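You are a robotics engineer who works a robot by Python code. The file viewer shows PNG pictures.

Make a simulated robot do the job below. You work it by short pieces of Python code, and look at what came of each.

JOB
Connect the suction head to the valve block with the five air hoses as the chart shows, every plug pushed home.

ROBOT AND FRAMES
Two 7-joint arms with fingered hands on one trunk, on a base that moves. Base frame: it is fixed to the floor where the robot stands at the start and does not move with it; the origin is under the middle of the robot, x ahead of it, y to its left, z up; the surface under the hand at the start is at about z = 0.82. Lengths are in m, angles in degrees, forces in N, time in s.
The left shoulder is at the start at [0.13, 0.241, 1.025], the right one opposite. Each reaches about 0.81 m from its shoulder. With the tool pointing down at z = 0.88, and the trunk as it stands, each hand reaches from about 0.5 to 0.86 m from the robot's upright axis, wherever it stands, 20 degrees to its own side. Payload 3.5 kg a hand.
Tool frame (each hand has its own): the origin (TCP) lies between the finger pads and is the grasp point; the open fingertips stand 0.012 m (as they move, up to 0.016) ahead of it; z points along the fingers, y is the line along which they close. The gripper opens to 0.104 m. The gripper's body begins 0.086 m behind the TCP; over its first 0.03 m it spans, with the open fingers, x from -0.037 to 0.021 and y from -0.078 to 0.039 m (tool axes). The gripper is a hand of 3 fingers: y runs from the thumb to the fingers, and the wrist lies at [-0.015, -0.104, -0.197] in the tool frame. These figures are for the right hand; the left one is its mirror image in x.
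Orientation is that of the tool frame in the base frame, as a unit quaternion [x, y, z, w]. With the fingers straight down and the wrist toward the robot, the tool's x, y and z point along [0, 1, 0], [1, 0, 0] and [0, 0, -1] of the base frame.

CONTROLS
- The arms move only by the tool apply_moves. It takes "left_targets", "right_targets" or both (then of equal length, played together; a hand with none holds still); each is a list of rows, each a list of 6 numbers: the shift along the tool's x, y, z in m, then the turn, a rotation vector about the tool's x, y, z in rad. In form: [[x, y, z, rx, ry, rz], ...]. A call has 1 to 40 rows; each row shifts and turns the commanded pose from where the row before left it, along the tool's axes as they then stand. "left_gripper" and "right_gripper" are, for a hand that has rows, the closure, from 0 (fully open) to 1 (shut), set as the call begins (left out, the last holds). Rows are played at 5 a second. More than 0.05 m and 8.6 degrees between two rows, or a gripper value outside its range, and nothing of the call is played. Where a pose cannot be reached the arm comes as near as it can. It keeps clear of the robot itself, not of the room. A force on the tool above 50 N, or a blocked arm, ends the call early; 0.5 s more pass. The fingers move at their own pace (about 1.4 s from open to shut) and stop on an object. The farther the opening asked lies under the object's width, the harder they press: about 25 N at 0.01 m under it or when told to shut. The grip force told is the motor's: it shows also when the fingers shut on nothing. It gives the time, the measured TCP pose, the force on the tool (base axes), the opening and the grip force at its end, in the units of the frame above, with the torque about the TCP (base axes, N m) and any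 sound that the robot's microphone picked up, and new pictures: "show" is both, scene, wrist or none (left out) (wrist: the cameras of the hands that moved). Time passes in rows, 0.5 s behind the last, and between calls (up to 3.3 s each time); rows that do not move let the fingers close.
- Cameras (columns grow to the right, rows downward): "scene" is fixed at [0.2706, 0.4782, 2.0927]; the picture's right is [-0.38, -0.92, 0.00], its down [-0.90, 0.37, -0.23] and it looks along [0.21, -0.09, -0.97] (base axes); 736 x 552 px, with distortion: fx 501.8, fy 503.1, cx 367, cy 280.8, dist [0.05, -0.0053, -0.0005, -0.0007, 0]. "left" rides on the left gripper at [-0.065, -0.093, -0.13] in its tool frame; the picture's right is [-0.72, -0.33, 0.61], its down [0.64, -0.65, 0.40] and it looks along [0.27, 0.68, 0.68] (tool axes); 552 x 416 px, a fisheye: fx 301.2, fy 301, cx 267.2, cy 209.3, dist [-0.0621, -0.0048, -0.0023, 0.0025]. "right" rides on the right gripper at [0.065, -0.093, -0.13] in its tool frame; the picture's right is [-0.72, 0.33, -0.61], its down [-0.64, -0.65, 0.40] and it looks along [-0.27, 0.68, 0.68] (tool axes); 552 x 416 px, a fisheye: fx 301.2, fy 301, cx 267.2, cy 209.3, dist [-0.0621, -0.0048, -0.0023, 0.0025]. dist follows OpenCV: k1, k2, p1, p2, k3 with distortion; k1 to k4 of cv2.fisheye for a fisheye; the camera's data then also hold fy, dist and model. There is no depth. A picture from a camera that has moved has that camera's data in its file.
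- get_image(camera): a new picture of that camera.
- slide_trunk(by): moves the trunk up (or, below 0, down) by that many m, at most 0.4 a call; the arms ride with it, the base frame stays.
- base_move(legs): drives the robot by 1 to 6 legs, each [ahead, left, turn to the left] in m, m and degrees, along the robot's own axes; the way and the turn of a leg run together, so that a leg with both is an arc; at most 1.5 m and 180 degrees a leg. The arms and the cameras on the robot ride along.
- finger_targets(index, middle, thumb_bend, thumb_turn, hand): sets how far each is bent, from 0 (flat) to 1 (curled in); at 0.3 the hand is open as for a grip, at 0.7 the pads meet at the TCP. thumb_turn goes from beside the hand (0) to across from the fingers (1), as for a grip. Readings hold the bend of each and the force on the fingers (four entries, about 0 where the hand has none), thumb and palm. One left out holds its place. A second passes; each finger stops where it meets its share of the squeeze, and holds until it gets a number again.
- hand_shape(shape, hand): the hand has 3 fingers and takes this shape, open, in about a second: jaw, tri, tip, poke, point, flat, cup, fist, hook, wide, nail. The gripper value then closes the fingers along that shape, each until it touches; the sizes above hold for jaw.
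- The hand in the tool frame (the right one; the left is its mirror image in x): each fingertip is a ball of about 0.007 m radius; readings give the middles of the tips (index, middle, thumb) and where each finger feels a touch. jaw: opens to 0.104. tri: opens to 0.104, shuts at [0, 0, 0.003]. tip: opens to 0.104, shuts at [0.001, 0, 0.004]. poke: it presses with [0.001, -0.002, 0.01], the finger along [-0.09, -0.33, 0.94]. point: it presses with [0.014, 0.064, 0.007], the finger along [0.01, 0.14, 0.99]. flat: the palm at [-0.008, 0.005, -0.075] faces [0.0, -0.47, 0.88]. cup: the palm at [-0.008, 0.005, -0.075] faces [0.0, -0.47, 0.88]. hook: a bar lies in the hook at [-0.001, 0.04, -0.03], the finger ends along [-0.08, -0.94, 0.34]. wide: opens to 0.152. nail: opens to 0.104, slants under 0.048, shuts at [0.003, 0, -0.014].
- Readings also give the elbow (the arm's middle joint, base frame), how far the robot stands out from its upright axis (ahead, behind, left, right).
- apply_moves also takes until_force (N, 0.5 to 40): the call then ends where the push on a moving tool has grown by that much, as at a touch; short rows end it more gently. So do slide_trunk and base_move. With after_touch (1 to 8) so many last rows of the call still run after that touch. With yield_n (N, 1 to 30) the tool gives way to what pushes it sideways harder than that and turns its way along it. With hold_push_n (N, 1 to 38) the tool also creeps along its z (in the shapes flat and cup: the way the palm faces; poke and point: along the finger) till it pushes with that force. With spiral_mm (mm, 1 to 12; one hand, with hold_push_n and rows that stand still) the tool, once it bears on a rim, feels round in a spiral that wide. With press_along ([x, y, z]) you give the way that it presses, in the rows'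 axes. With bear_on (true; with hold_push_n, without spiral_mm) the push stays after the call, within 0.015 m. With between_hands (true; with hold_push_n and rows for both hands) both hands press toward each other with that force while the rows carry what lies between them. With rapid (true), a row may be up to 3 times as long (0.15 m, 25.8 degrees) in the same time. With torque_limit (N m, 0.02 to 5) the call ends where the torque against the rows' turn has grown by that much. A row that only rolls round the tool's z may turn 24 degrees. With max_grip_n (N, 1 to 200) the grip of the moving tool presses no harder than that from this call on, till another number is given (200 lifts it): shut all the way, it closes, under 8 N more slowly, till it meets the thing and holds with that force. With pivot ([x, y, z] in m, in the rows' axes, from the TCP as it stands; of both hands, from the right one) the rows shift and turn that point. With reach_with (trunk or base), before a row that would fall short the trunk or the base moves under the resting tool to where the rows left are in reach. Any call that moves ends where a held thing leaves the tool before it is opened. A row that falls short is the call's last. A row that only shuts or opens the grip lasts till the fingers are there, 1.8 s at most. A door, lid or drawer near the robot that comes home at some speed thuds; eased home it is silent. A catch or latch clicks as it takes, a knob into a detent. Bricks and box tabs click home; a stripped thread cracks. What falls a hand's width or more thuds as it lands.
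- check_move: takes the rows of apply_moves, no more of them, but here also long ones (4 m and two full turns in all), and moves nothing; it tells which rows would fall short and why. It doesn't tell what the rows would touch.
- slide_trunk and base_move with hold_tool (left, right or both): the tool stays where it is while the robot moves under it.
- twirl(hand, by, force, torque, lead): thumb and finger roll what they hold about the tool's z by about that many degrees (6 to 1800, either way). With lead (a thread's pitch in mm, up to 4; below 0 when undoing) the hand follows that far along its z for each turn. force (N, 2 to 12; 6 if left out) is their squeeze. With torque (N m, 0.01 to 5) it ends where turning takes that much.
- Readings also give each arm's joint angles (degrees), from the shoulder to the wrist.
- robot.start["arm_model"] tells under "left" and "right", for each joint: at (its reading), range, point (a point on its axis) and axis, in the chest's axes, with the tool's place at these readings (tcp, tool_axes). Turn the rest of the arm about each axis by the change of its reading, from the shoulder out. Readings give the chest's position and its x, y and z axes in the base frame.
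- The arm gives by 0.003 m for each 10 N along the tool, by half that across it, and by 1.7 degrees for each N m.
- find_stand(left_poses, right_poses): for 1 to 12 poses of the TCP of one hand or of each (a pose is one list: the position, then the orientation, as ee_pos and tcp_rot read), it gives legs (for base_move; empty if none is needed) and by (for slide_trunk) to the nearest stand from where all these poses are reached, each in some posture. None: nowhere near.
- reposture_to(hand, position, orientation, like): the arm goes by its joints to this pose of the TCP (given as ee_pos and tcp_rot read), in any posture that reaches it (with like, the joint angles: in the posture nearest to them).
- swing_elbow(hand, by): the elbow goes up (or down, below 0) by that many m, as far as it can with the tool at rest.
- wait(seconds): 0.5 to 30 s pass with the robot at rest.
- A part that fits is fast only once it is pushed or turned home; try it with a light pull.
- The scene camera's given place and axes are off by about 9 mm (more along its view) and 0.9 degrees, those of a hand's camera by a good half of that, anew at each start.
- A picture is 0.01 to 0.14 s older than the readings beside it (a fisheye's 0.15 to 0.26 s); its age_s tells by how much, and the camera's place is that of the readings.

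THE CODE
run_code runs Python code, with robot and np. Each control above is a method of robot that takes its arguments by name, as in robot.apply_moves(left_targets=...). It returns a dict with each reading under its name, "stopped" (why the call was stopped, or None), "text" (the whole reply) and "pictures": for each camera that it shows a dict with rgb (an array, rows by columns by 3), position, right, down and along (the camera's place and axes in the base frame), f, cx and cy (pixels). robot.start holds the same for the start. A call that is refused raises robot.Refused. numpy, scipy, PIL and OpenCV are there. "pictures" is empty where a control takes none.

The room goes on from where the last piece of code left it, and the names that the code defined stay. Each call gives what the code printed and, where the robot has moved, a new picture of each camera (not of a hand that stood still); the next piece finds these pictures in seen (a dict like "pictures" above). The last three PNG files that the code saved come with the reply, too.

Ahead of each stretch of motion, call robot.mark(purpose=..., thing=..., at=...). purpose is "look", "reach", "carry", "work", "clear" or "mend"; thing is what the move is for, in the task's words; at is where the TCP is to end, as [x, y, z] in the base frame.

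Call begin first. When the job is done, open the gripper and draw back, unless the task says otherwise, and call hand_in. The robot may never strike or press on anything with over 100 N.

Request:
begin()

```text
The code runs in /workdir/runs/start0.
time: 0.0
left_ee_pos: [0.3649, 0.4337, 1.2292]
left_tcp_rot: [0.707, 0.708, 0.0, 0.0]
left_wrist_force: [-0.2, 0.3, -0.3]
left_moment: [0.01, -0.01, -0.01]
left_width: 0.1037
left_grasp_force: 0.0
left_shape: jaw
left_bend: [0.3, 0.3, 0.3, 0.97]
left_finger forces: [0.0, 0.0, 0.0, 0.1, 0.1, 0.0]
left_fingertips: [[-0.0057, 0.0583, 0.0027], [0.0108, 0.0587, 0.0039], [-0.0004, -0.0589, 0.0016]]
left_joint angles: [35.9, 123.0, 34.9, 83.6, 120.4, -104.0, 12.9]
left_elbow: [0.0967, 0.4838, 1.1993]
right_ee_pos: [0.4622, 0.0224, 1.2484]
right_tcp_rot: [0.707, 0.707, -0.001, 0.0]
right_wrist_force: [0.5, 0.0, 0.3]
right_moment: [0.01, 0.02, -0.01]
right_width: 0.1038
right_grasp_force: 0.0
right_shape: jaw
right_bend: [0.3, 0.3, 0.3, 0.97]
right_finger forces: [0.1, 0.0, 0.0, 0.0, 0.1, 0.1]
right_fingertips: [[0.0059, 0.0581, 0.0031], [-0.0111, 0.0592, 0.0035], [0.0002, -0.0592, 0.0026]]
right_joint angles: [158.4, -2.6, -67.9, 56.3, 89.7, -115.2, 61.4]
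right_elbow: [0.3124, -0.1967, 1.2617]
trunk travel left (down, up): [-0.125, 0.629]
robot x, y, heading: [0.0001, -0.0003, 0.0]
stands out: [0.539, 0.24, 0.556, 0.299]
chest position: [0.1111, 0.0003, 1.0306]
chest axes: [[0.9513, 0.0, -0.3083], [0.0, 1.0, 0.0], [0.3083, 0.0, 0.9513]]
at 0 s; pictures: scene, right, left
```

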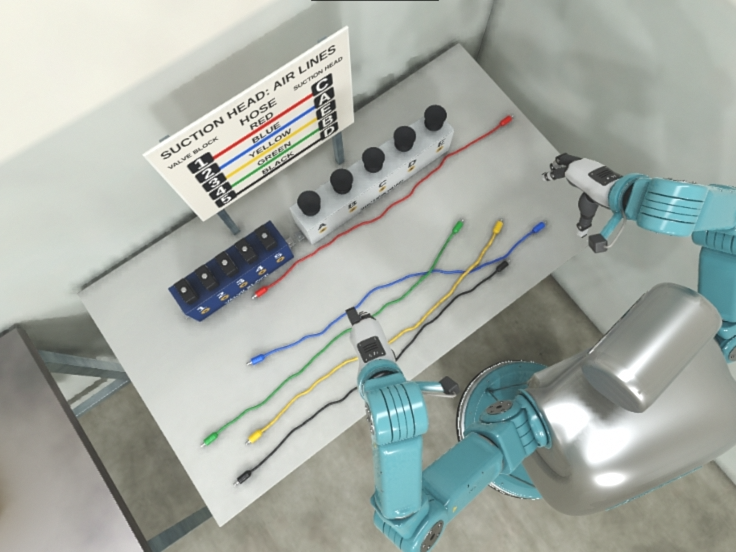

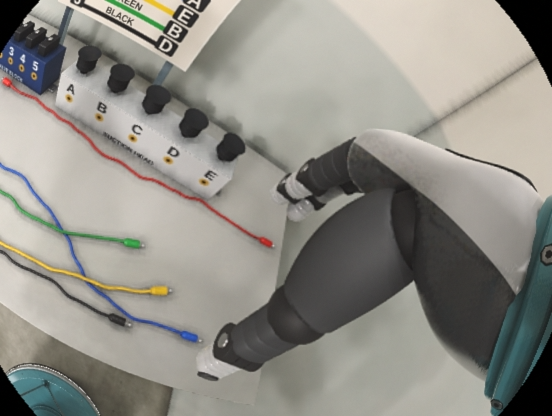

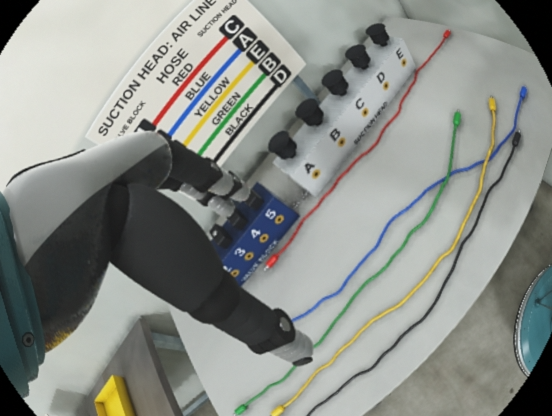

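```python
import numpy as np, cv2
from PIL import Image
S=robot.start
print(S.keys())
for k,p in S['pictures'].items():
    print(k,{a:(b if a!='rgb' else b.shape) for a,b in p.items()})
print(S['arm_model'])
def crop(p,box,s,name):
    im=Image.fromarray(p['rgb'] if isinstance(p,dict) else p).crop(box)
    im=im.resize((int(im.width*s),int(im.height*s)),Image.LANCZOS); im.save(name)
crop(S['pictures']['scene'],(130,10,530,340),3.5,'a.png')
crop(S['pictures']['right'],(0,0,300,360),3.5,'b.png')
crop(S['pictures']['left'],(80,0,552,330),3,'c.png')
```

```text
dict_keys(['stopped', 'text', 'time', 'left_ee_pos', 'left_tcp_rot', 'left_wrist_force', 'left_moment', 'left_width', 'left_grasp_force', 'left_shape', 'left_bend', 'left_finger forces', 'left_fingertips', 'left_joint angles', 'left_elbow', 'right_ee_pos', 'right_tcp_rot', 'right_wrist_force', 'right_moment', 'right_width', 'right_grasp_force', 'right_shape', 'right_bend', 'right_finger forces', 'right_fingertips', 'right_joint angles', 'right_elbow', 'trunk travel left (down, up)', 'robot x, y, heading', 'stands out', 'chest position', 'chest axes', 'pictures', 'arm_model'])
scene {'position': array([0.2706, 0.4782, 2.0927]), 'right': array([-0.3836, -0.9235,  0.    ]), 'down': array([-0.8992,  0.3735, -0.228 ]), 'along': array([ 0.2105, -0.0875, -0.9737]), 'f': 501.8, 'cx': 367.0, 'cy': 280.8, 'fy': 503.1, 'dist': array([ 0.05  , -0.0053, -0.0005, -0.0007,  0.    ]), 'model': 'radial', 'age_s': 0.047, 'rgb': (552, 736, 3)}
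right {'position': array([0.3694, 0.0887, 1.3784]), 'right': array([ 0.3269, -0.7196,  0.6127]), 'down': array([-0.6523, -0.6409, -0.4046]), 'along': array([ 0.6838, -0.2674, -0.6789]), 'f': 301.2, 'cx': 267.2, 'cy': 209.3, 'fy': 301.0, 'dist': array([-0.0621, -0.0048, -0.0023,  0.0025]), 'model': 'fisheye', 'age_s': 0.236, 'rgb': (416, 552, 3)}
left {'position': array([0.2718, 0.3687, 1.3603]), 'right': array([-0.3263, -0.719 , -0.6137]), 'down': array([-0.6532,  0.6408, -0.4035]), 'along': array([ 0.6833,  0.2692, -0.6787]), 'f': 301.2, 'cx': 267.2, 'cy': 209.3, 'fy': 301.0, 'dist': array([-0.0621, -0.0048, -0.0023,  0.0025]), 'model': 'fisheye', 'age_s': 0.226, 'rgb': (416, 552, 3)}
{'left': {'at': [35.88, 122.96, 34.93, 83.59, 120.35, -104.04, 12.87], 'range': [[-66.0, 170.0], [-23.0, 147.0], [-147.0, 147.0], [2.0, 144.0], [-164.0, 164.0], [-115.0, 115.0], [-172.0, 172.0]], 'point': [[0.02, 0.1735, 0.0], [0.02, 0.2405, 0.0], [-0.0089, 0.3164, 0.0399], [-0.0652, 0.4846, 0.1579], [-0.0448, 0.4904, 0.2491], [0.0204, 0.4495, 0.4221], [0.0655, 0.4495, 0.3905]], 'axis': [[0.0, -1.0, 0.0], [0.8102, 0.0, 0.5862], [0.3189, -0.839, -0.4408], [0.8671, 0.4461, -0.2218], [-0.3447, 0.2158, -0.9136], [-0.1278, -0.9749, -0.1821], [-0.8186, 0.0, 0.5744]], 'slides': [False, False, False, False, False, False, False], 'tcp': [0.1806, 0.4344, 0.2666], 'tool_axes': [[-0.0001, 1.0, -0.0002], [0.9514, 0.0002, 0.3081], [0.3081, -0.0002, -0.9514]]}, 'right': {'at': [158.42, -2.58, -67.93, 56.27, 89.74, -115.16, 61.43], 'range': [[-66.0, 170.0], [-23.0, 147.0], [-147.0, 147.0], [2.0, 144.0], [-164.0, 164.0], [-115.0, 115.0], [-172.0, 172.0]], 'point': [[0.02, -0.1735, 0.0], [0.02, -0.2405, 0.0], [0.0533, -0.2365, 0.0841], [0.1204, -0.2004, 0.283], [0.1261, -0.1432, 0.357], [0.1073, 0.0072, 0.4703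], [0.1524, 0.0072, 0.4387]], 'axis': [[0.0, -1.0, 0.0], [0.9299, 0.0, -0.3679], [0.3675, 0.045, 0.9289], [-0.8556, -0.3753, 0.3566], [-0.0992, 0.7949, 0.5985], [0.5042, -0.4784, 0.7189], [0.8186, -0.0003, -0.5743]], 'slides': [False, False, False, False, False, False, False], 'tcp': [0.2675, 0.0223, 0.3148], 'tool_axes': [[0.0004, 1.0, 0.0], [0.9513, -0.0004, 0.3081], [0.3081, -0.0001, -0.9513]]}}
at 0 s; pictures: a.png, b.png, c.png
```

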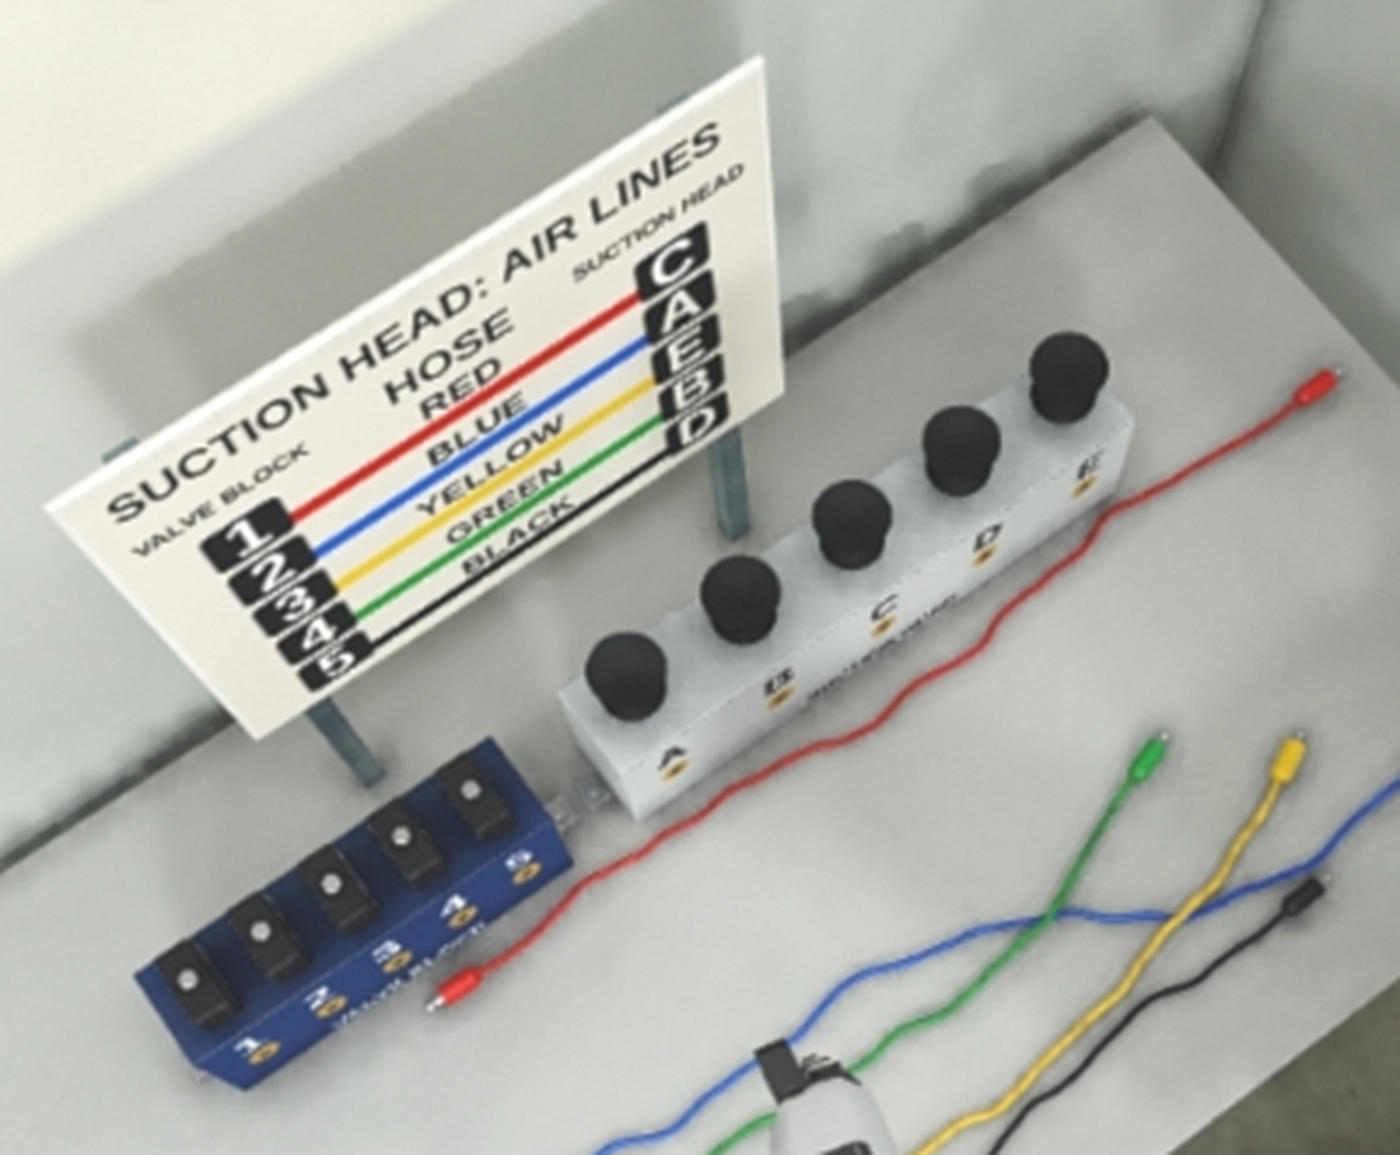

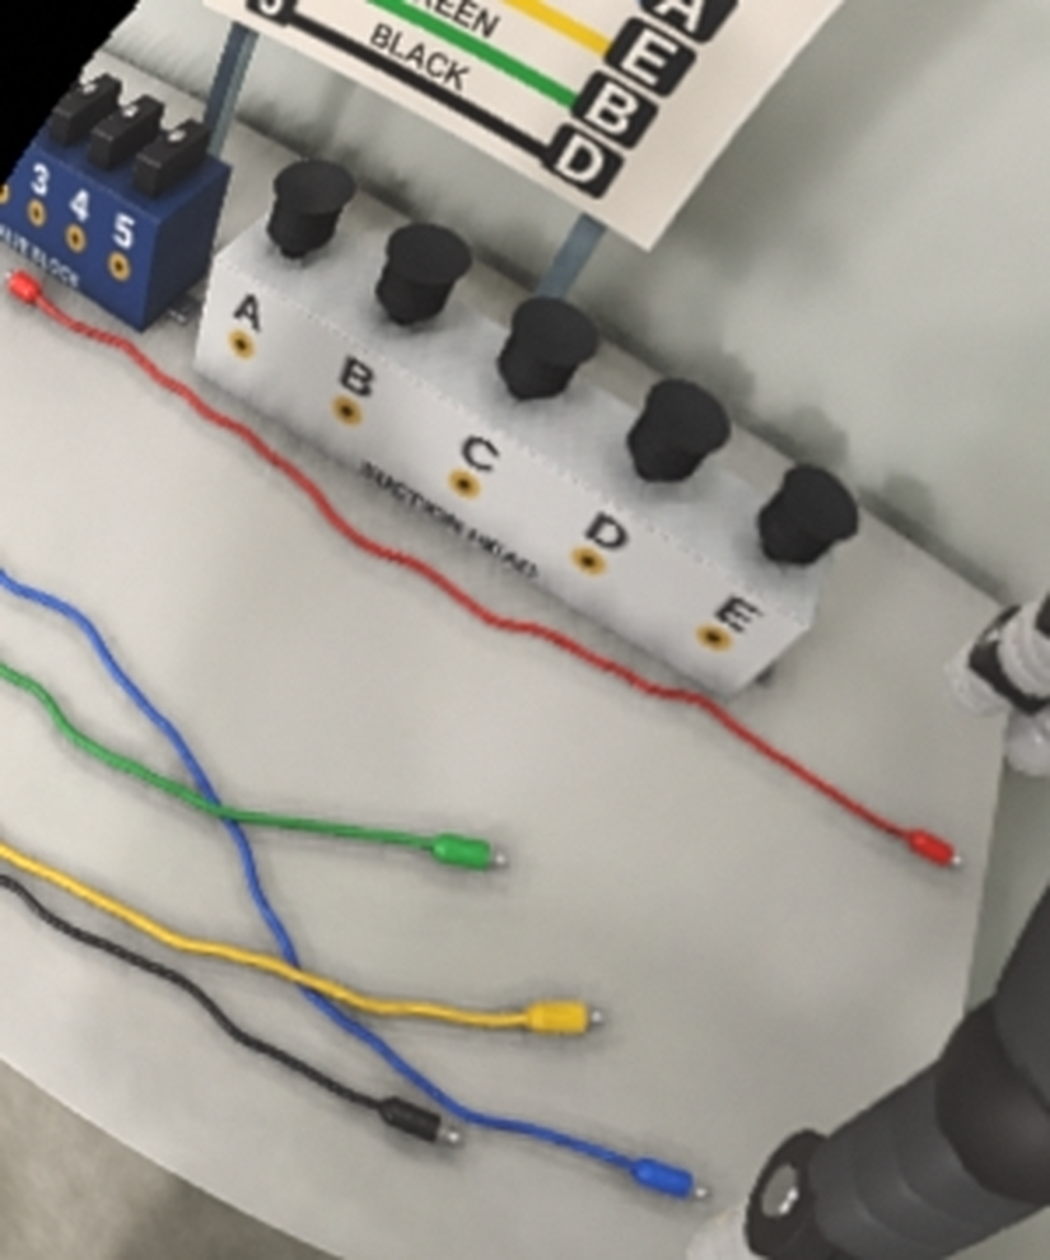

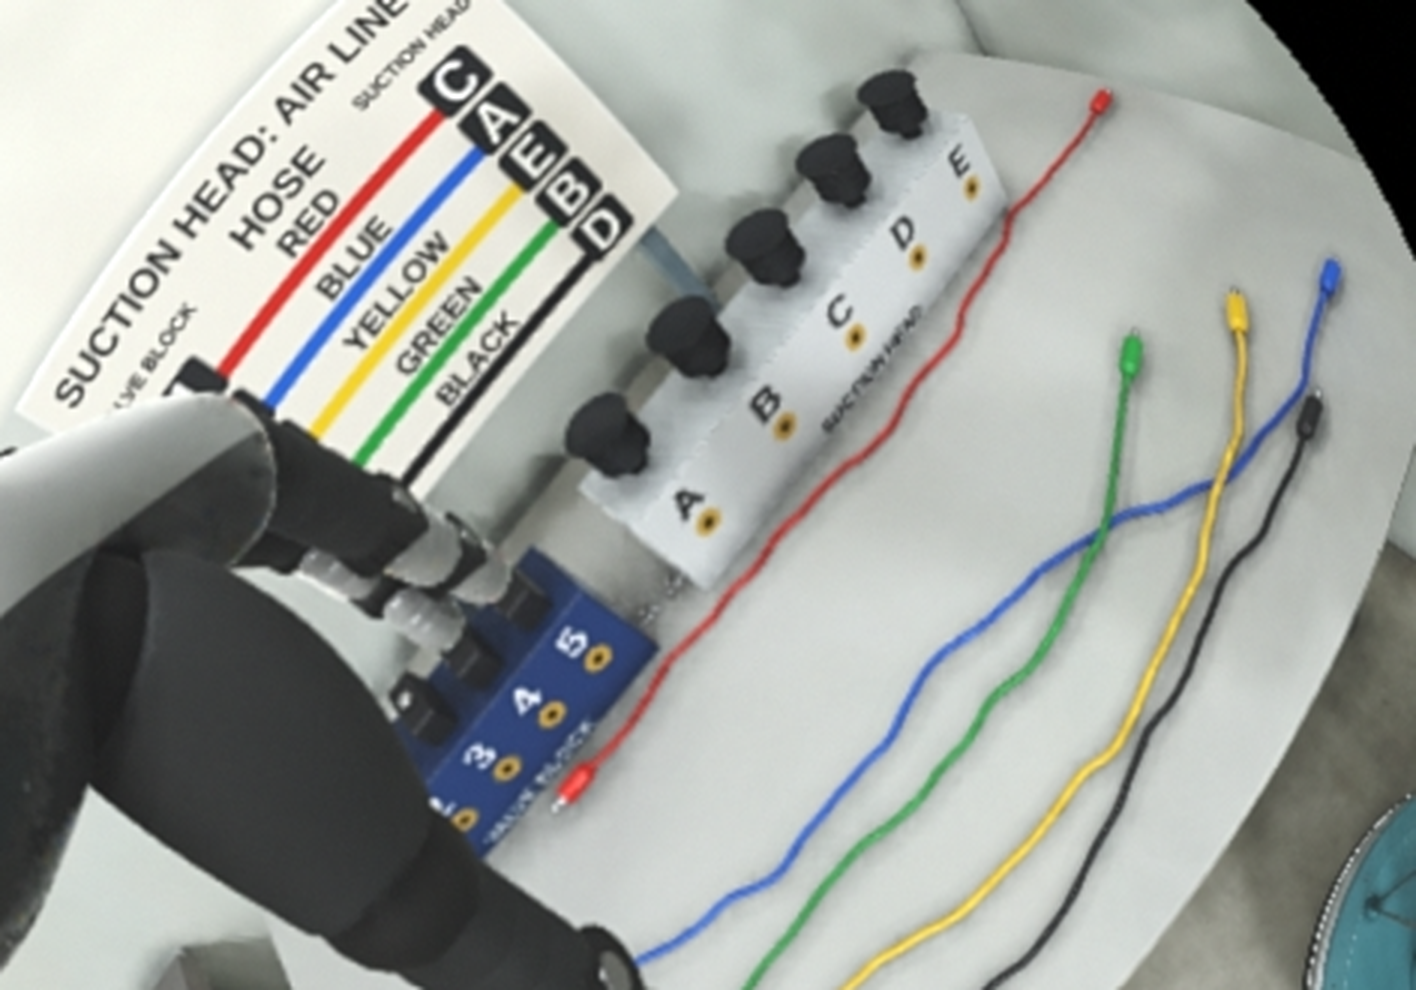

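```python
from scipy.spatial.transform import Rotation as Rot
from scipy.optimize import least_squares
def camR(p): return np.array([p['right'],p['down'],p['along']],float).T
def K(p): return np.array([[p['f'],0,p['cx']],[0,p['fy'],p['cy']],[0,0,1.]])
def rayc(p,uv):
    uv=np.array(uv,float).reshape(-1,1,2)
    if p['model']=='fisheye':
        x=(uv[:,0,0]-p['cx'])/p['f']; y=(uv[:,0,1]-p['cy'])/p['fy']; td=np.hypot(x,y); t=td.copy(); k=p['dist']
        for _ in range(30): t=td/(1+k[0]*t**2+k[1]*t**4+k[2]*t**6+k[3]*t**8)
        d=np.stack([np.sin(t)*x/np.maximum(td,1e-9),np.sin(t)*y/np.maximum(td,1e-9),np.cos(t)],1)
    else:
        n=cv2.undistortPoints(uv,K(p),np.array(p['dist']))[:,0]
        d=np.c_[n,np.ones(len(n))]; d/=np.linalg.norm(d,axis=1)[:,None]
    return d
def ray(p,uv):
    d=rayc(p,uv)@camR(p).T
    return d[0] if len(d)==1 else d
def projc(p,c):
    c=np.atleast_2d(c)
    if p['model']=='fisheye':
        r=np.hypot(c[:,0],c[:,1]); t=np.arctan2(r,c[:,2]); k=p['dist']
        td=t*(1+k[0]*t**2+k[1]*t**4+k[2]*t**6+k[3]*t**8)
        return np.c_[p['f']*td*c[:,0]/np.maximum(r,1e-12)+p['cx'],p['fy']*td*c[:,1]/np.maximum(r,1e-12)+p['cy']]
    return cv2.projectPoints(np.ascontiguousarray(c,float),np.zeros(3),np.zeros(3),K(p),np.array(p['dist']))[0][:,0]
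def proj(p,X):
    X=np.array(X,float); r=projc(p,(np.atleast_2d(X)-p['position'])@camR(p))
    return r[0] if X.ndim==1 else r
def onz(p,uv,z):
    d=ray(p,uv); return p['position']+d*(z-p['position'][2])/d[2]
def tri(obs):
    A=np.zeros((3,3));b=np.zeros(3)
    for p,uv in obs:
        d=ray(p,uv);M=np.eye(3)-np.outer(d,d);A+=M;b+=M@p['position']
    X=np.linalg.solve(A,b)
    return X,[np.round(proj(p,X)-uv,1) for p,uv in obs]
np.set_printoptions(precision=4,suppress=True,linewidth=160)
P=S['pictures']
sa=lambda x,y:((x+.5)/3.5+130-.5,(y+.5)/3.5+10-.5)
ra=lambda x,y:((x+.5)/3.5-.5,(y+.5)/3.5-.5)
la=lambda x,y:((x+.5)/3+80-.5,(y+.5)/3-.5)
O={'A':(sa(675,770),ra(241,344),la(708,521)),'B':(sa(779,698),ra(346,410),la(784,426)),'C':(sa(882,626),ra(464,484),la(854,337)),'D':(sa(985,556),ra(588,560),la(917,257)),'E':(sa(1084,487),ra(713,636),la(971,188)),
'5':(sa(526,872),ra(119,266),la(598,657)),'4':(sa(462,916),ra(76,238),la(552,714)),'3':(sa(397,961),ra(37,213),la(507,768)),'2':(sa(331,1007),None,la(464,819)),
'redL':(sa(459,987),ra(24,287),la(577,783)),'redR':(sa(1316,387),ra(931,847),la(1101,102)),'greenR':(sa(1149,759),ra(462,852),la(1131,356)),'yelR':(sa(1289,759),ra(558,1018),la(1237,311)),'blkR':(sa(1302,898),ra(410,1119),la(1310,416)),'bluR':((538,228),ra(663,1177),la(1330,277))}
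for k,v in O.items():
    ob=[(P[c],uv) for c,uv in zip(('scene','right','left'),v) if uv is not None]
    print(k,*tri(ob),'| hands',tri(ob[1:])[0] if len(ob)==3 else '')
for k,uv in dict(blueL=(256,360),greenL=(210,439),yelL=(255,437),blkL=(244,477),c1=(80,291),c2=(220,526),c3=(459,42),fe=(580,252)).items():
    print(k,onz(P['scene'],uv,0.825))
crop(P['scene'],(170,270,420,530),4,'a.png')
crop(P['left'],(180,220,400,416),4,'b.png')
```

```text
A [0.7028 0.4151 0.9031] [array([ 1.4, -5.4]), array([-2.9, -1.8]), array([2.7, 3.7])] | hands [0.7145 0.4136 0.8976]
B [0.7225 0.3275 0.9045] [array([ 1.2, -4.6]), array([-3. , -2.3]), array([3.2, 2.7])] | hands [0.7364 0.3261 0.8959]
C [0.7431 0.2394 0.905 ] [array([ 0.8, -3.8]), array([-2.9, -2.8]), array([3.7, 1.9])] | hands [0.7593 0.2371 0.8933]
D [0.7618 0.1517 0.9076] [array([ 0.2, -2.9]), array([-2.5, -2.9]), array([3.8, 1. ])] | hands [0.7798 0.1479 0.8935]
E [0.7824 0.0646 0.9076] [array([-0.3, -2.2]), array([-2. , -2.7]), array([3.7, 0.5])] | hands [0.8014 0.0586 0.8923]
5 [0.6764 0.5382 0.8998] [array([ 1.6, -6.6]), array([-2.5, -1. ]), array([1.8, 4.9])] | hands [0.6849 0.5344 0.8995]
4 [0.6653 0.5907 0.8979] [array([ 1.5, -7.1]), array([-2.5, -0.6]), array([1.5, 5.1])] | hands [0.6734 0.5863 0.8988]
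3 [0.6539 0.6433 0.8966] [array([ 1.4, -7.7]), array([-2.4, -0.4]), array([1.4, 5.5])] | hands [0.6611 0.6371 0.8995]
2 [0.6295 0.6905 0.9154] [array([ 3. , -6.1]), array([-1.9,  7. ])] | hands 
redL [0.631  0.6144 0.8589] [array([ 1.2, -7.6]), array([-2.4, -0.3]), array([1.5, 5.6])] | hands [0.6387 0.6085 0.8616]
redR [ 0.8047 -0.1429  0.8672] [array([-1.5, -0.9]), array([-0.3, -2.1]), array([3.2, 0.3])] | hands [ 0.8198 -0.1511  0.8537]
greenR [0.5863 0.0993 0.8722] [array([-1.6, -3.3]), array([-2.7, -2.1]), array([5. , 0.9])] | hands [0.6    0.0955 0.8563]
yelR [0.5465 0.0087 0.8746] [array([-2.5, -3. ]), array([-2. , -1.7]), array([5. , 0.7])] | hands [0.5581 0.0039 0.8602]
blkR [0.4529 0.0435 0.871 ] [array([-2.8, -4.5]), array([-2.5, -0.6]), array([5.3, 1.8])] | hands [0.4623 0.0407 0.8608]
bluR [ 0.5063 -0.0825  0.8719] [array([-3.5, -3.4]), array([-1.7, -0.4]), array([4.7, 0.7])] | hands [ 0.5168 -0.0879  0.8594]
blueL [0.4639 0.6974 0.825 ]
greenL [0.3303 0.8604 0.825 ]
yelL [0.2927 0.7602 0.825 ]
blkL [0.2184 0.8134 0.825 ]
c1 [0.7996 1.0479 0.825 ]
c2 [0.141  0.8974 0.825 ]
c3 [ 1.0931 -0.1505  0.825 ]
fe [ 0.4025 -0.1783  0.825 ]
at 0 s; pictures: a.png, b.png
```

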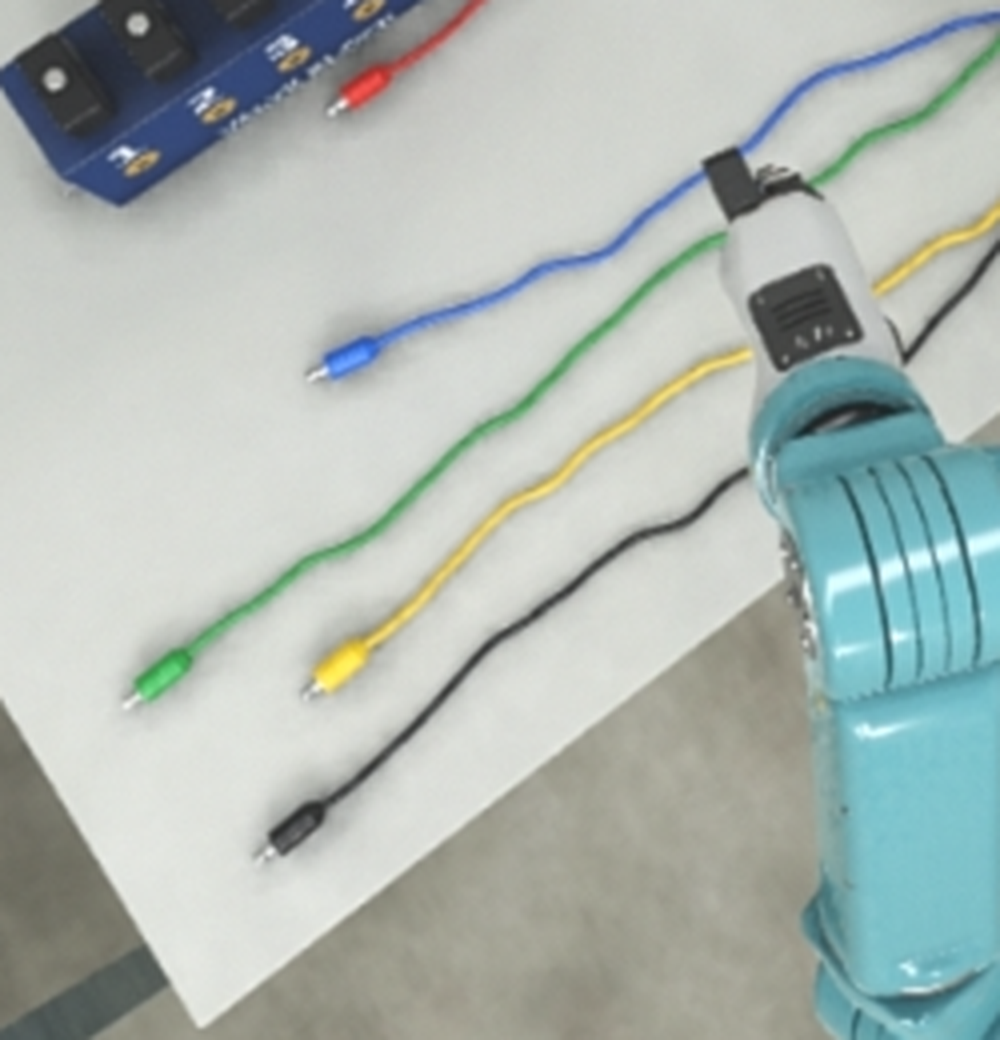

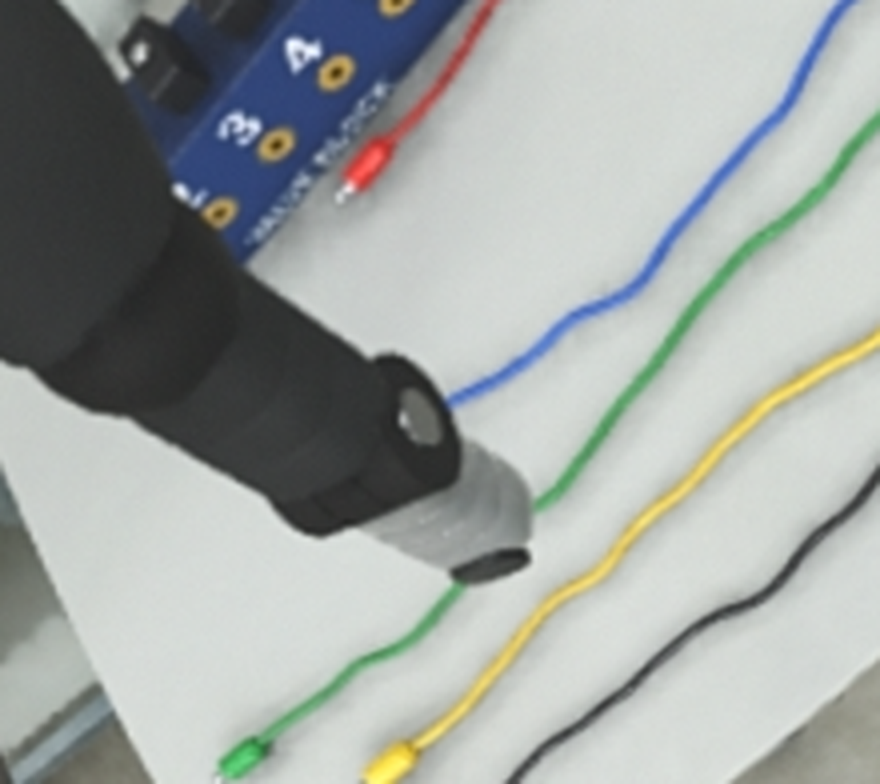

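```python
def pose(r,h): return np.array(r[h+'_ee_pos'],float),Rot.from_quat(r[h+'_tcp_rot']).as_matrix()
def show(p,box,s,name,pts=(),lines=(),grid=None):
    im=Image.fromarray(p['rgb']).crop(box); im=np.array(im.resize((int(im.width*s),int(im.height*s)),Image.BICUBIC)).copy()
    f=lambda uv:(int(round((uv[0]+.5-box[0])*s-.5)),int(round((uv[1]+.5-box[1])*s-.5)))
    for q in pts:
        cv2.circle(im,f(q),int(q[2]*s) if len(q)>2 else 3,(255,0,255),1)
    for l in lines:
        for a,b in zip(l[:-1],l[1:]): cv2.line(im,f(a),f(b),(0,255,255),1)
    if grid:
        for x in range((box[0]//grid+1)*grid,box[2],grid):
            cv2.line(im,(f((x,0))[0],0),(f((x,0))[0],8),(255,0,0),1); cv2.putText(im,str(x),(f((x,0))[0]-12,20),0,0.4,(255,0,0),1)
        for y in range((box[1]//grid+1)*grid,box[3],grid):
            cv2.line(im,(0,f((0,y))[1]),(8,f((0,y))[1]),(255,0,0),1); cv2.putText(im,str(y),(10,f((0,y))[1]+4),0,0.4,(255,0,0),1)
    if name: Image.fromarray(im).save(name)
    return im
for h,nm in (('right','a.png'),('left','b.png')):
    t,R=pose(S,h); p=P[h]
    print(h,'mount',(p['position']-t)@R,'\n',R.T@camR(p))
    pts=[]
    for f in S[h+'_fingertips']:
        X=t+R@np.array(f); pts.append([*proj(p,X),0.007/np.linalg.norm(X-p['position'])*301])
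    for x in (0,0.01,0.02,0.03,0.04,-0.01,-0.02,-0.03,-0.04): pts.append(proj(p,t+R@np.array([x,0,0.003])))
    show(p,(150,100,552,416) if h=='right' else (0,100,402,416),3,nm,pts,grid=20)
show(P['scene'],(430,130,736,552),3,'c.png',grid=20)
```

```text
right mount [ 0.0661 -0.093  -0.13  ] 
 [[-0.7205 -0.6403 -0.2664]
 [ 0.326  -0.6517  0.6848]
 [-0.6121  0.4064  0.6783]]
left mount [-0.0649 -0.0932 -0.1311] 
 [[-0.7185  0.6417  0.2682]
 [-0.3273 -0.6523  0.6837]
 [ 0.6137  0.4035  0.6787]]
at 0 s; pictures: a.png, b.png, c.png
```

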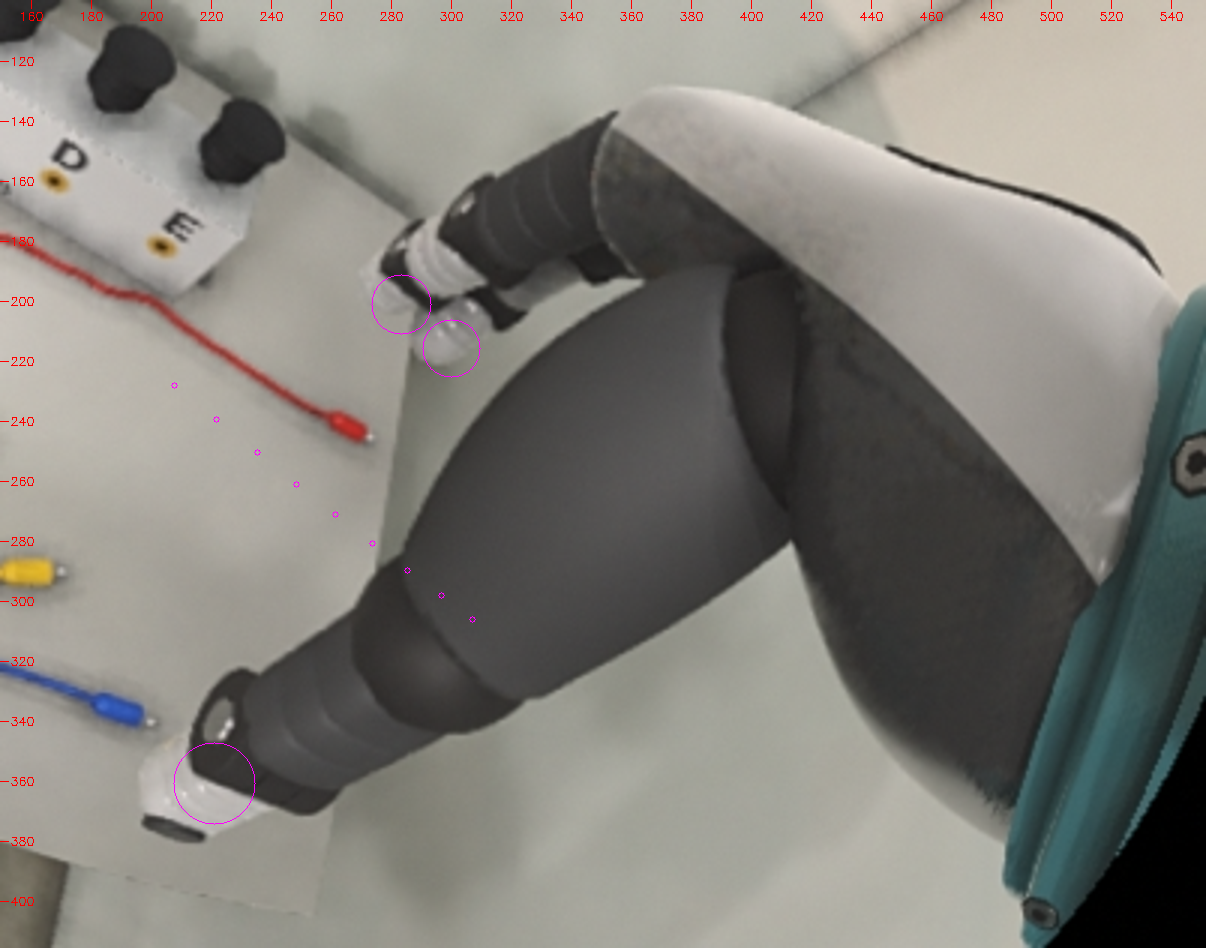

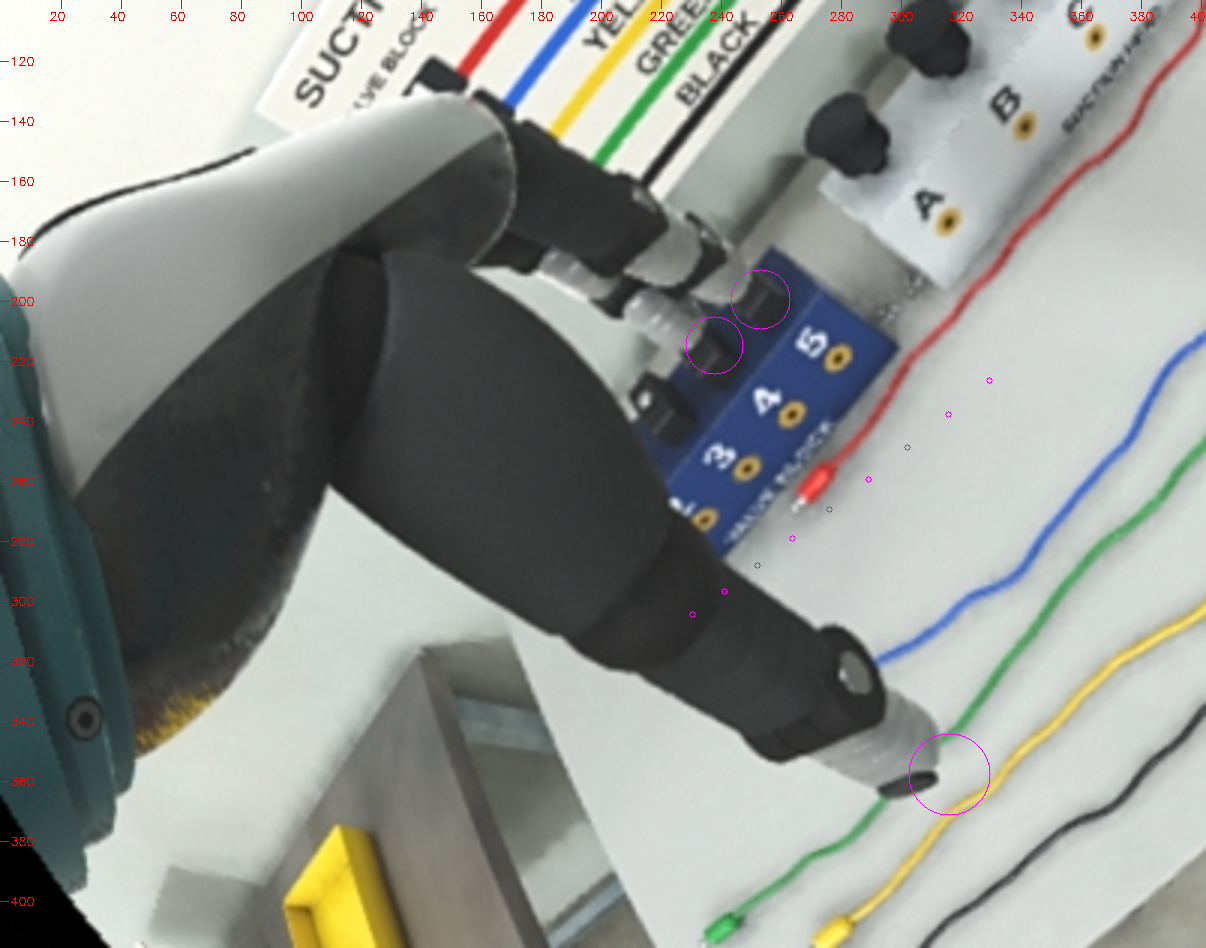

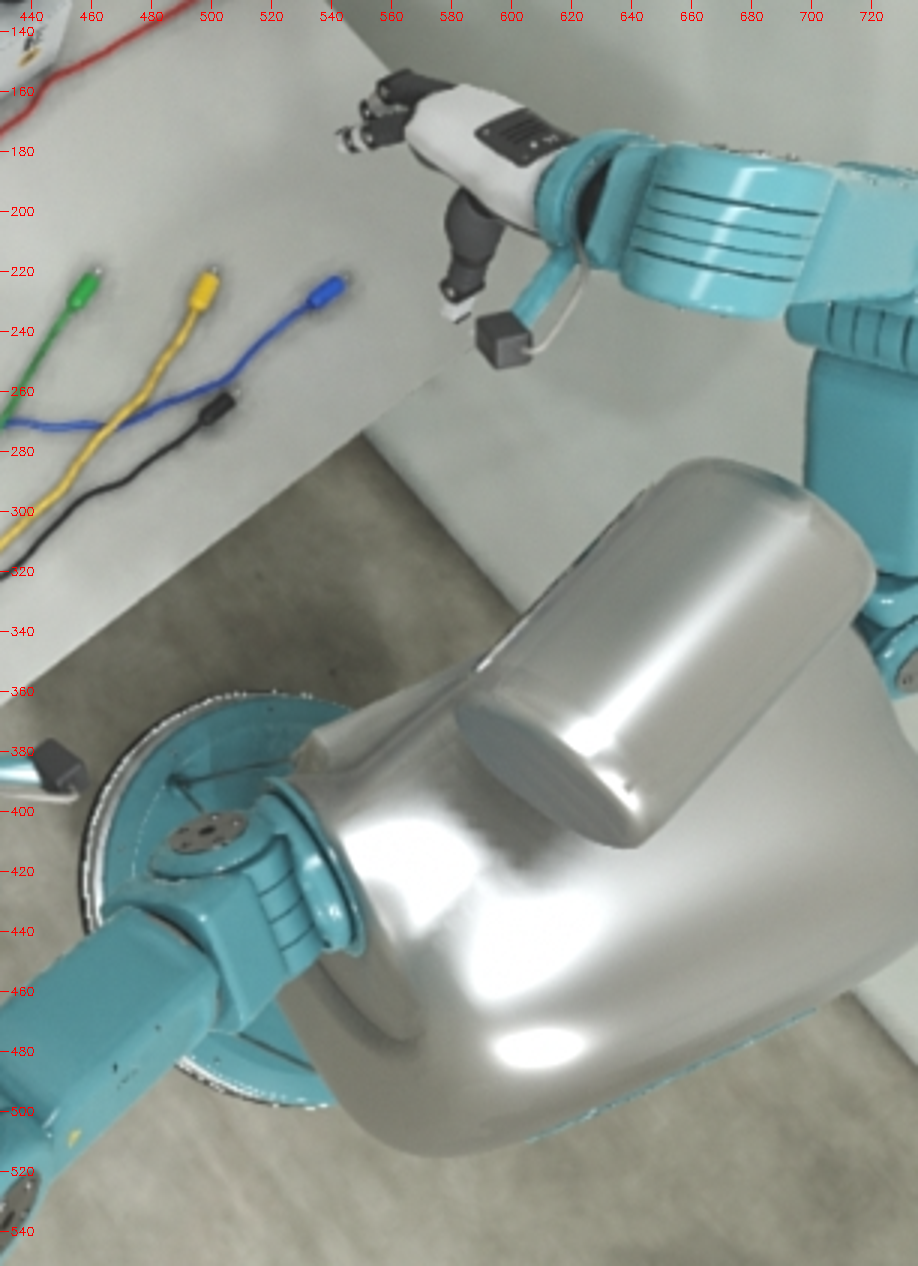

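```python
def ringc(p,uv,r=6):
    im=p['rgb'].astype(float); uv=np.array(uv,float)
    for _ in range(4):
        x0,y0=int(round(uv[0])),int(round(uv[1]))
        ys,xs=np.mgrid[max(0,y0-r):min(im.shape[0],y0+r+1),max(0,x0-r):min(im.shape[1],x0+r+1)]
        w=im[ys,xs,0]-im[ys,xs,2]; m=np.hypot(xs-uv[0],ys-uv[1])<=r
        lo=max(np.percentile(w[m],30),0); w=np.clip(w-lo-0.15*(w[m].max()-lo),0,None)*m
        w=np.minimum(w,0.6*w.max())
        uv=np.array([(w*xs).sum(),(w*ys).sum()])/w.sum()
    return uv
PICS={c+'0':(c,P[c]) for c in P}
OBS=[]   # (pic, name, uv, sigma)
O['1']=(sa(263,1053),None,None)
for k,v in O.items():
    for c,uv in zip(('scene','right','left'),v):
        if uv is None: continue
        if len(k)==1:
            u2=ringc(P[c],uv,5 if c!='left' else 6); OBS.append((c+'0',k,u2,0.4))
        else: OBS.append((c+'0','p_'+k,np.array(uv),0.7))
s4=lambda x,y:((x+.5)/4+170-.5,(y+.5)/4+270-.5)
l4=lambda x,y:((x+.5)/4+180-.5,(y+.5)/4+220-.5)
OBS+=[('scene0','p_greenL',s4(163,675),.7),('left0','p_greenL',l4(243,757),.7),('scene0','p_yelL',s4(342,666),.7),('scene0','p_blueL',s4(352,357),.7),('scene0','p_blkL',s4(296,827),.7)]
OBS+=[('scene0','c_br',sa(783,391),.7),('left0','c_br',la(678,193),.7),('right0','c_br',ra(650,249),.7),
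      ('scene0','c_tl',sa(46,507),1),('left0','c_tl',la(14,413),1),
      ('scene0','v_tr',sa(492,738),.7),('left0','v_tr',la(532,548),.7),('right0','v_tr',ra(231,166),.7),
      ('scene0','t_vfr',sa(573,862),.8),('left0','t_vfr',la(657,648),.8),('right0','t_vfr',ra(143,331),.8),
      ('scene0','t_hfl',sa(638,820),.8),('left0','t_hfl',la(705,590),.8),('right0','t_hfl',ra(195,372),.8),
      ('scene0','h_tfr',sa(1133,420),1),('left0','h_tfr',la(968,118),1),('right0','h_tfr',ra(812,625),1),
      ('scene0','t_br',sa(1152,115),.8),('right0','t_br',(285,172),2),('scene0','t_fl',(220,526),1),('scene0','t_bl',(80,291),1)]
KN=[]  # known points: (pic, X, uv, sigma)
for h,uvs in (('right',[(280,195),(296,213),(209,362)]),('left',[(240,192),(224,209),(299,350)])):
    t,R=pose(S,h)
    for f,uv in zip(S[h+'_fingertips'],uvs): KN.append((h+'0',t+R@np.array(f),np.array(uv,float),5))
t,R=pose(S,'right')
KN.append(('scene0',t+R@np.array(S['right_fingertips'][2]),np.array([582,232.]),2.5))
KN.append(('scene0',t+R@np.array(S['right_fingertips'][0]),np.array([545,176.]),2.5))
def corr(p,d):
    q=dict(p); R=camR(p); U,_,Vt=np.linalg.svd(R); R=U@Vt
    q['position']=p['position']+R@d[:3]; R=R@Rot.from_rotvec(d[3:]).as_matrix()
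    q['right'],q['down'],q['along']=R.T; return q
def sock(G,k):
    if k in '12345': g=G[0:5]; i=3-int(k)
    else: g=G[5:10]; i=2-'ABCDE'.index(k)
    return np.array([g[0]-np.sin(g[3])*g[4]*i,g[1]+np.cos(g[3])*g[4]*i,g[2]])
CAL={c:np.zeros(6) for c in P}; G=np.array([.66,.64,.89,.23,.055,.76,.24,.89,.23,.09,0.84]); PT={}; EXTRA=[]
def ba(verbose=True):
    global G
    names=sorted({o[1] for o in OBS if len(o[1])>1}); hp=[k for k in PICS if PICS[k][0]!='scene']
    x0=[*CAL['scene'],*CAL['left'],*CAL['right'],*G]
    for n in names:
        if n not in PT:
            ob=[(corr(PICS[o[0]][1],CAL[PICS[o[0]][0]]),o[2]) for o in OBS if o[1]==n]
            PT[n]=tri(ob)[0] if len(ob)>1 and n[:2] not in('p_','t_') else onz(*ob[0],G[10])
        x0+=list(PT[n])
    x0+=[0]*(6*len(hp)); x0=np.array(x0); n0=29+3*len(names)
    by={k:[o for o in OBS if o[0]==k] for k in PICS}
    def res(x,det=False):
        cal=dict(scene=x[:6],left=x[6:12],right=x[12:18]); g=x[18:29]; pt=dict(zip(names,x[29:n0].reshape(-1,3))); pn=dict(zip(hp,x[n0:].reshape(-1,6)))
        r=[cal['scene']/np.r_[.006,.006,.012,[np.radians(.7)]*3]]+[cal[h]/np.r_[[.004]*3,[np.radians(.45)]*3] for h in('left','right')]
        r+=[x[n0:]/np.tile(np.r_[[.0004]*3,[np.radians(.07)]*3],len(hp))]
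        D=[]
        for k,(c,p) in PICS.items():
            q=corr(p,cal[c]+pn.get(k,0))
            kn=[o for o in KN if o[0]==k]
            X=[sock(g,o[1]) if len(o[1])==1 else pt[o[1]] for o in by[k]]+[o[1] for o in kn]
            if not X: continue
            e=proj(q,np.array(X))-np.array([o[2] for o in by[k]+kn])
            r.append((e/np.array([o[3] for o in by[k]+kn])[:,None]).ravel())
            D+=[(k,o[1] if isinstance(o[1],str) else 'kn',ee) for o,ee in zip(by[k]+kn,e)]
        r.append([(pt[n][2]-g[10]-(0.0075 if n[0]=='p' else 0))/0.0007 for n in names if n[:2] in('p_','t_')])
        r.append([(g[10]-0.82)/0.03]); r+= [np.atleast_1d(f(g,pt,cal)) for f in EXTRA]
        return D if det else np.concatenate(r)
    s=least_squares(res,x0,x_scale=0.01,loss='soft_l1',f_scale=2.0); x=s.x
    CAL.update(scene=x[:6],left=x[6:12],right=x[12:18]); G=x[18:29]; PT.update(zip(names,x[29:n0].reshape(-1,3)))
    sd=np.sqrt(np.diag(np.linalg.pinv(s.jac.T@s.jac)))
    if verbose:
        print('cost',s.cost,'n',len(s.fun))
        for c in CAL: print(c,CAL[c][:3]*1000,np.degrees(CAL[c][3:]))
        print('G',G,'\nsd',sd[18:29],'yaws',np.degrees(G[[3,8]]))
        print([(a,b,np.round(e,1).tolist()) for a,b,e in res(x,True) if np.abs(e).max()>1.2])
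    return res(x,True)
_=ba()
th=(G[3]+G[8])/2; N=np.array([np.cos(th),np.sin(th),0]); U=np.array([-np.sin(th),np.cos(th),0]); Z=np.array([0,0,1.])
nu=lambda X:np.array([X@N,X@U,X[2]])
for k in '12345ABCDE': print(k,sock(G,k),nu(sock(G,k)))
for k in PT: print(k,PT[k],nu(PT[k]))
sc=corr(P['scene'],CAL['scene'])
print('wall',nu(onz(sc,(550,275),0)),nu(onz(sc,(605,338),0)))
```

```text
cost 20.005893791129502 n 204
scene [ 0.3266 -4.1137 17.0371] [ 0.9277 -0.2085  0.8806]
right [2.7792 1.8279 4.7506] [-0.0106  0.3004 -0.1819]
left [ 7.4995  3.956  -3.5588] [-0.1312  0.1479  0.1896]
G [0.671  0.6456 0.8782 0.2263 0.0545 0.7673 0.2306 0.8778 0.2273 0.0938 0.8299] 
sd [0.0057 0.0051 0.0066 0.007  0.0007 0.0057 0.0022 0.0065 0.0055 0.001  0.0069] yaws [12.9633 13.0216]
[('scene0', 'kn', [1.2, 0.4]), ('right0', 't_br', [6.4, 4.4]), ('right0', 'kn', [-2.1, 3.0]), ('right0', 'kn', [2.6, -0.6]), ('left0', 'kn', [1.7, 1.5]), ('left0', 'kn', [3.1, -0.3]), ('left0', 'kn', [1.2, -2.2])]
1 [0.6465 0.7519 0.8782] [0.799  0.5873 0.8782]
2 [0.6587 0.6988 0.8782] [0.799  0.5328 0.8782]
3 [0.671  0.6456 0.8782] [0.7989 0.4782 0.8782]
4 [0.6832 0.5925 0.8782] [0.7989 0.4237 0.8782]
5 [0.6954 0.5393 0.8782] [0.7989 0.3692 0.8782]
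A [0.725  0.4135 0.8778] [0.7994 0.2399 0.8778]
B [0.7461 0.322  0.8778] [0.7994 0.1461 0.8778]
C [0.7673 0.2306 0.8778] [0.7995 0.0522 0.8778]
D [0.7884 0.1392 0.8778] [ 0.7995 -0.0416  0.8778]
E [0.8096 0.0478 0.8778] [ 0.7996 -0.1354  0.8778]
c_br [0.9038 0.2484 0.998 ] [0.9366 0.0389 0.998 ]
c_tl [0.8083 0.6623 1.3027] [0.9365 0.4637 1.3027]
h_tfr [0.8215 0.0102 0.9289] [ 0.8027 -0.1747  0.9289]
p_blkL [0.2549 0.8037 0.8374] [0.4291 0.7258 0.8374]
p_blkR [0.4649 0.0284 0.8375] [ 0.4594 -0.0768  0.8375]
p_bluR [ 0.5205 -0.1044  0.8375] [ 0.4837 -0.2187  0.8375]
p_blueL [0.4933 0.6828 0.8374] [0.6342 0.5544 0.8374]
p_greenL [0.3645 0.847  0.8374] [0.5456 0.7434 0.8374]
p_greenR [0.6056 0.0853 0.8375] [ 0.6092 -0.0531  0.8375]
p_redL [0.6486 0.6167 0.8374] [0.7706 0.4551 0.8374]
p_redR [ 0.8301 -0.1675  0.8374] [ 0.7712 -0.3499  0.8374]
p_yelL [0.3269 0.7498 0.8374] [0.4871 0.6571 0.8374]
p_yelR [ 0.5641 -0.0102  0.8375] [ 0.5474 -0.1368  0.8375]
t_bl [0.8323 1.0324 0.8299] [1.0431 0.8189 0.8299]
t_br [ 1.1084 -0.1588  0.83  ] [ 1.0444 -0.4039  0.83  ]
t_fl [0.1783 0.8887 0.8299] [0.3735 0.8258 0.8299]
t_hfl [0.7171 0.451  0.8299] [0.8001 0.2782 0.8299]
t_vfr [0.7059 0.5086 0.83  ] [0.8022 0.3369 0.83  ]
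v_tr [0.7763 0.5244 0.9321] [0.8743 0.3365 0.9321]
wall [ 0.3651 -0.5368  0.    ] [ 0.0332 -0.5381  0.    ]
at 0 s; pictures: none, as the robot has not moved
```

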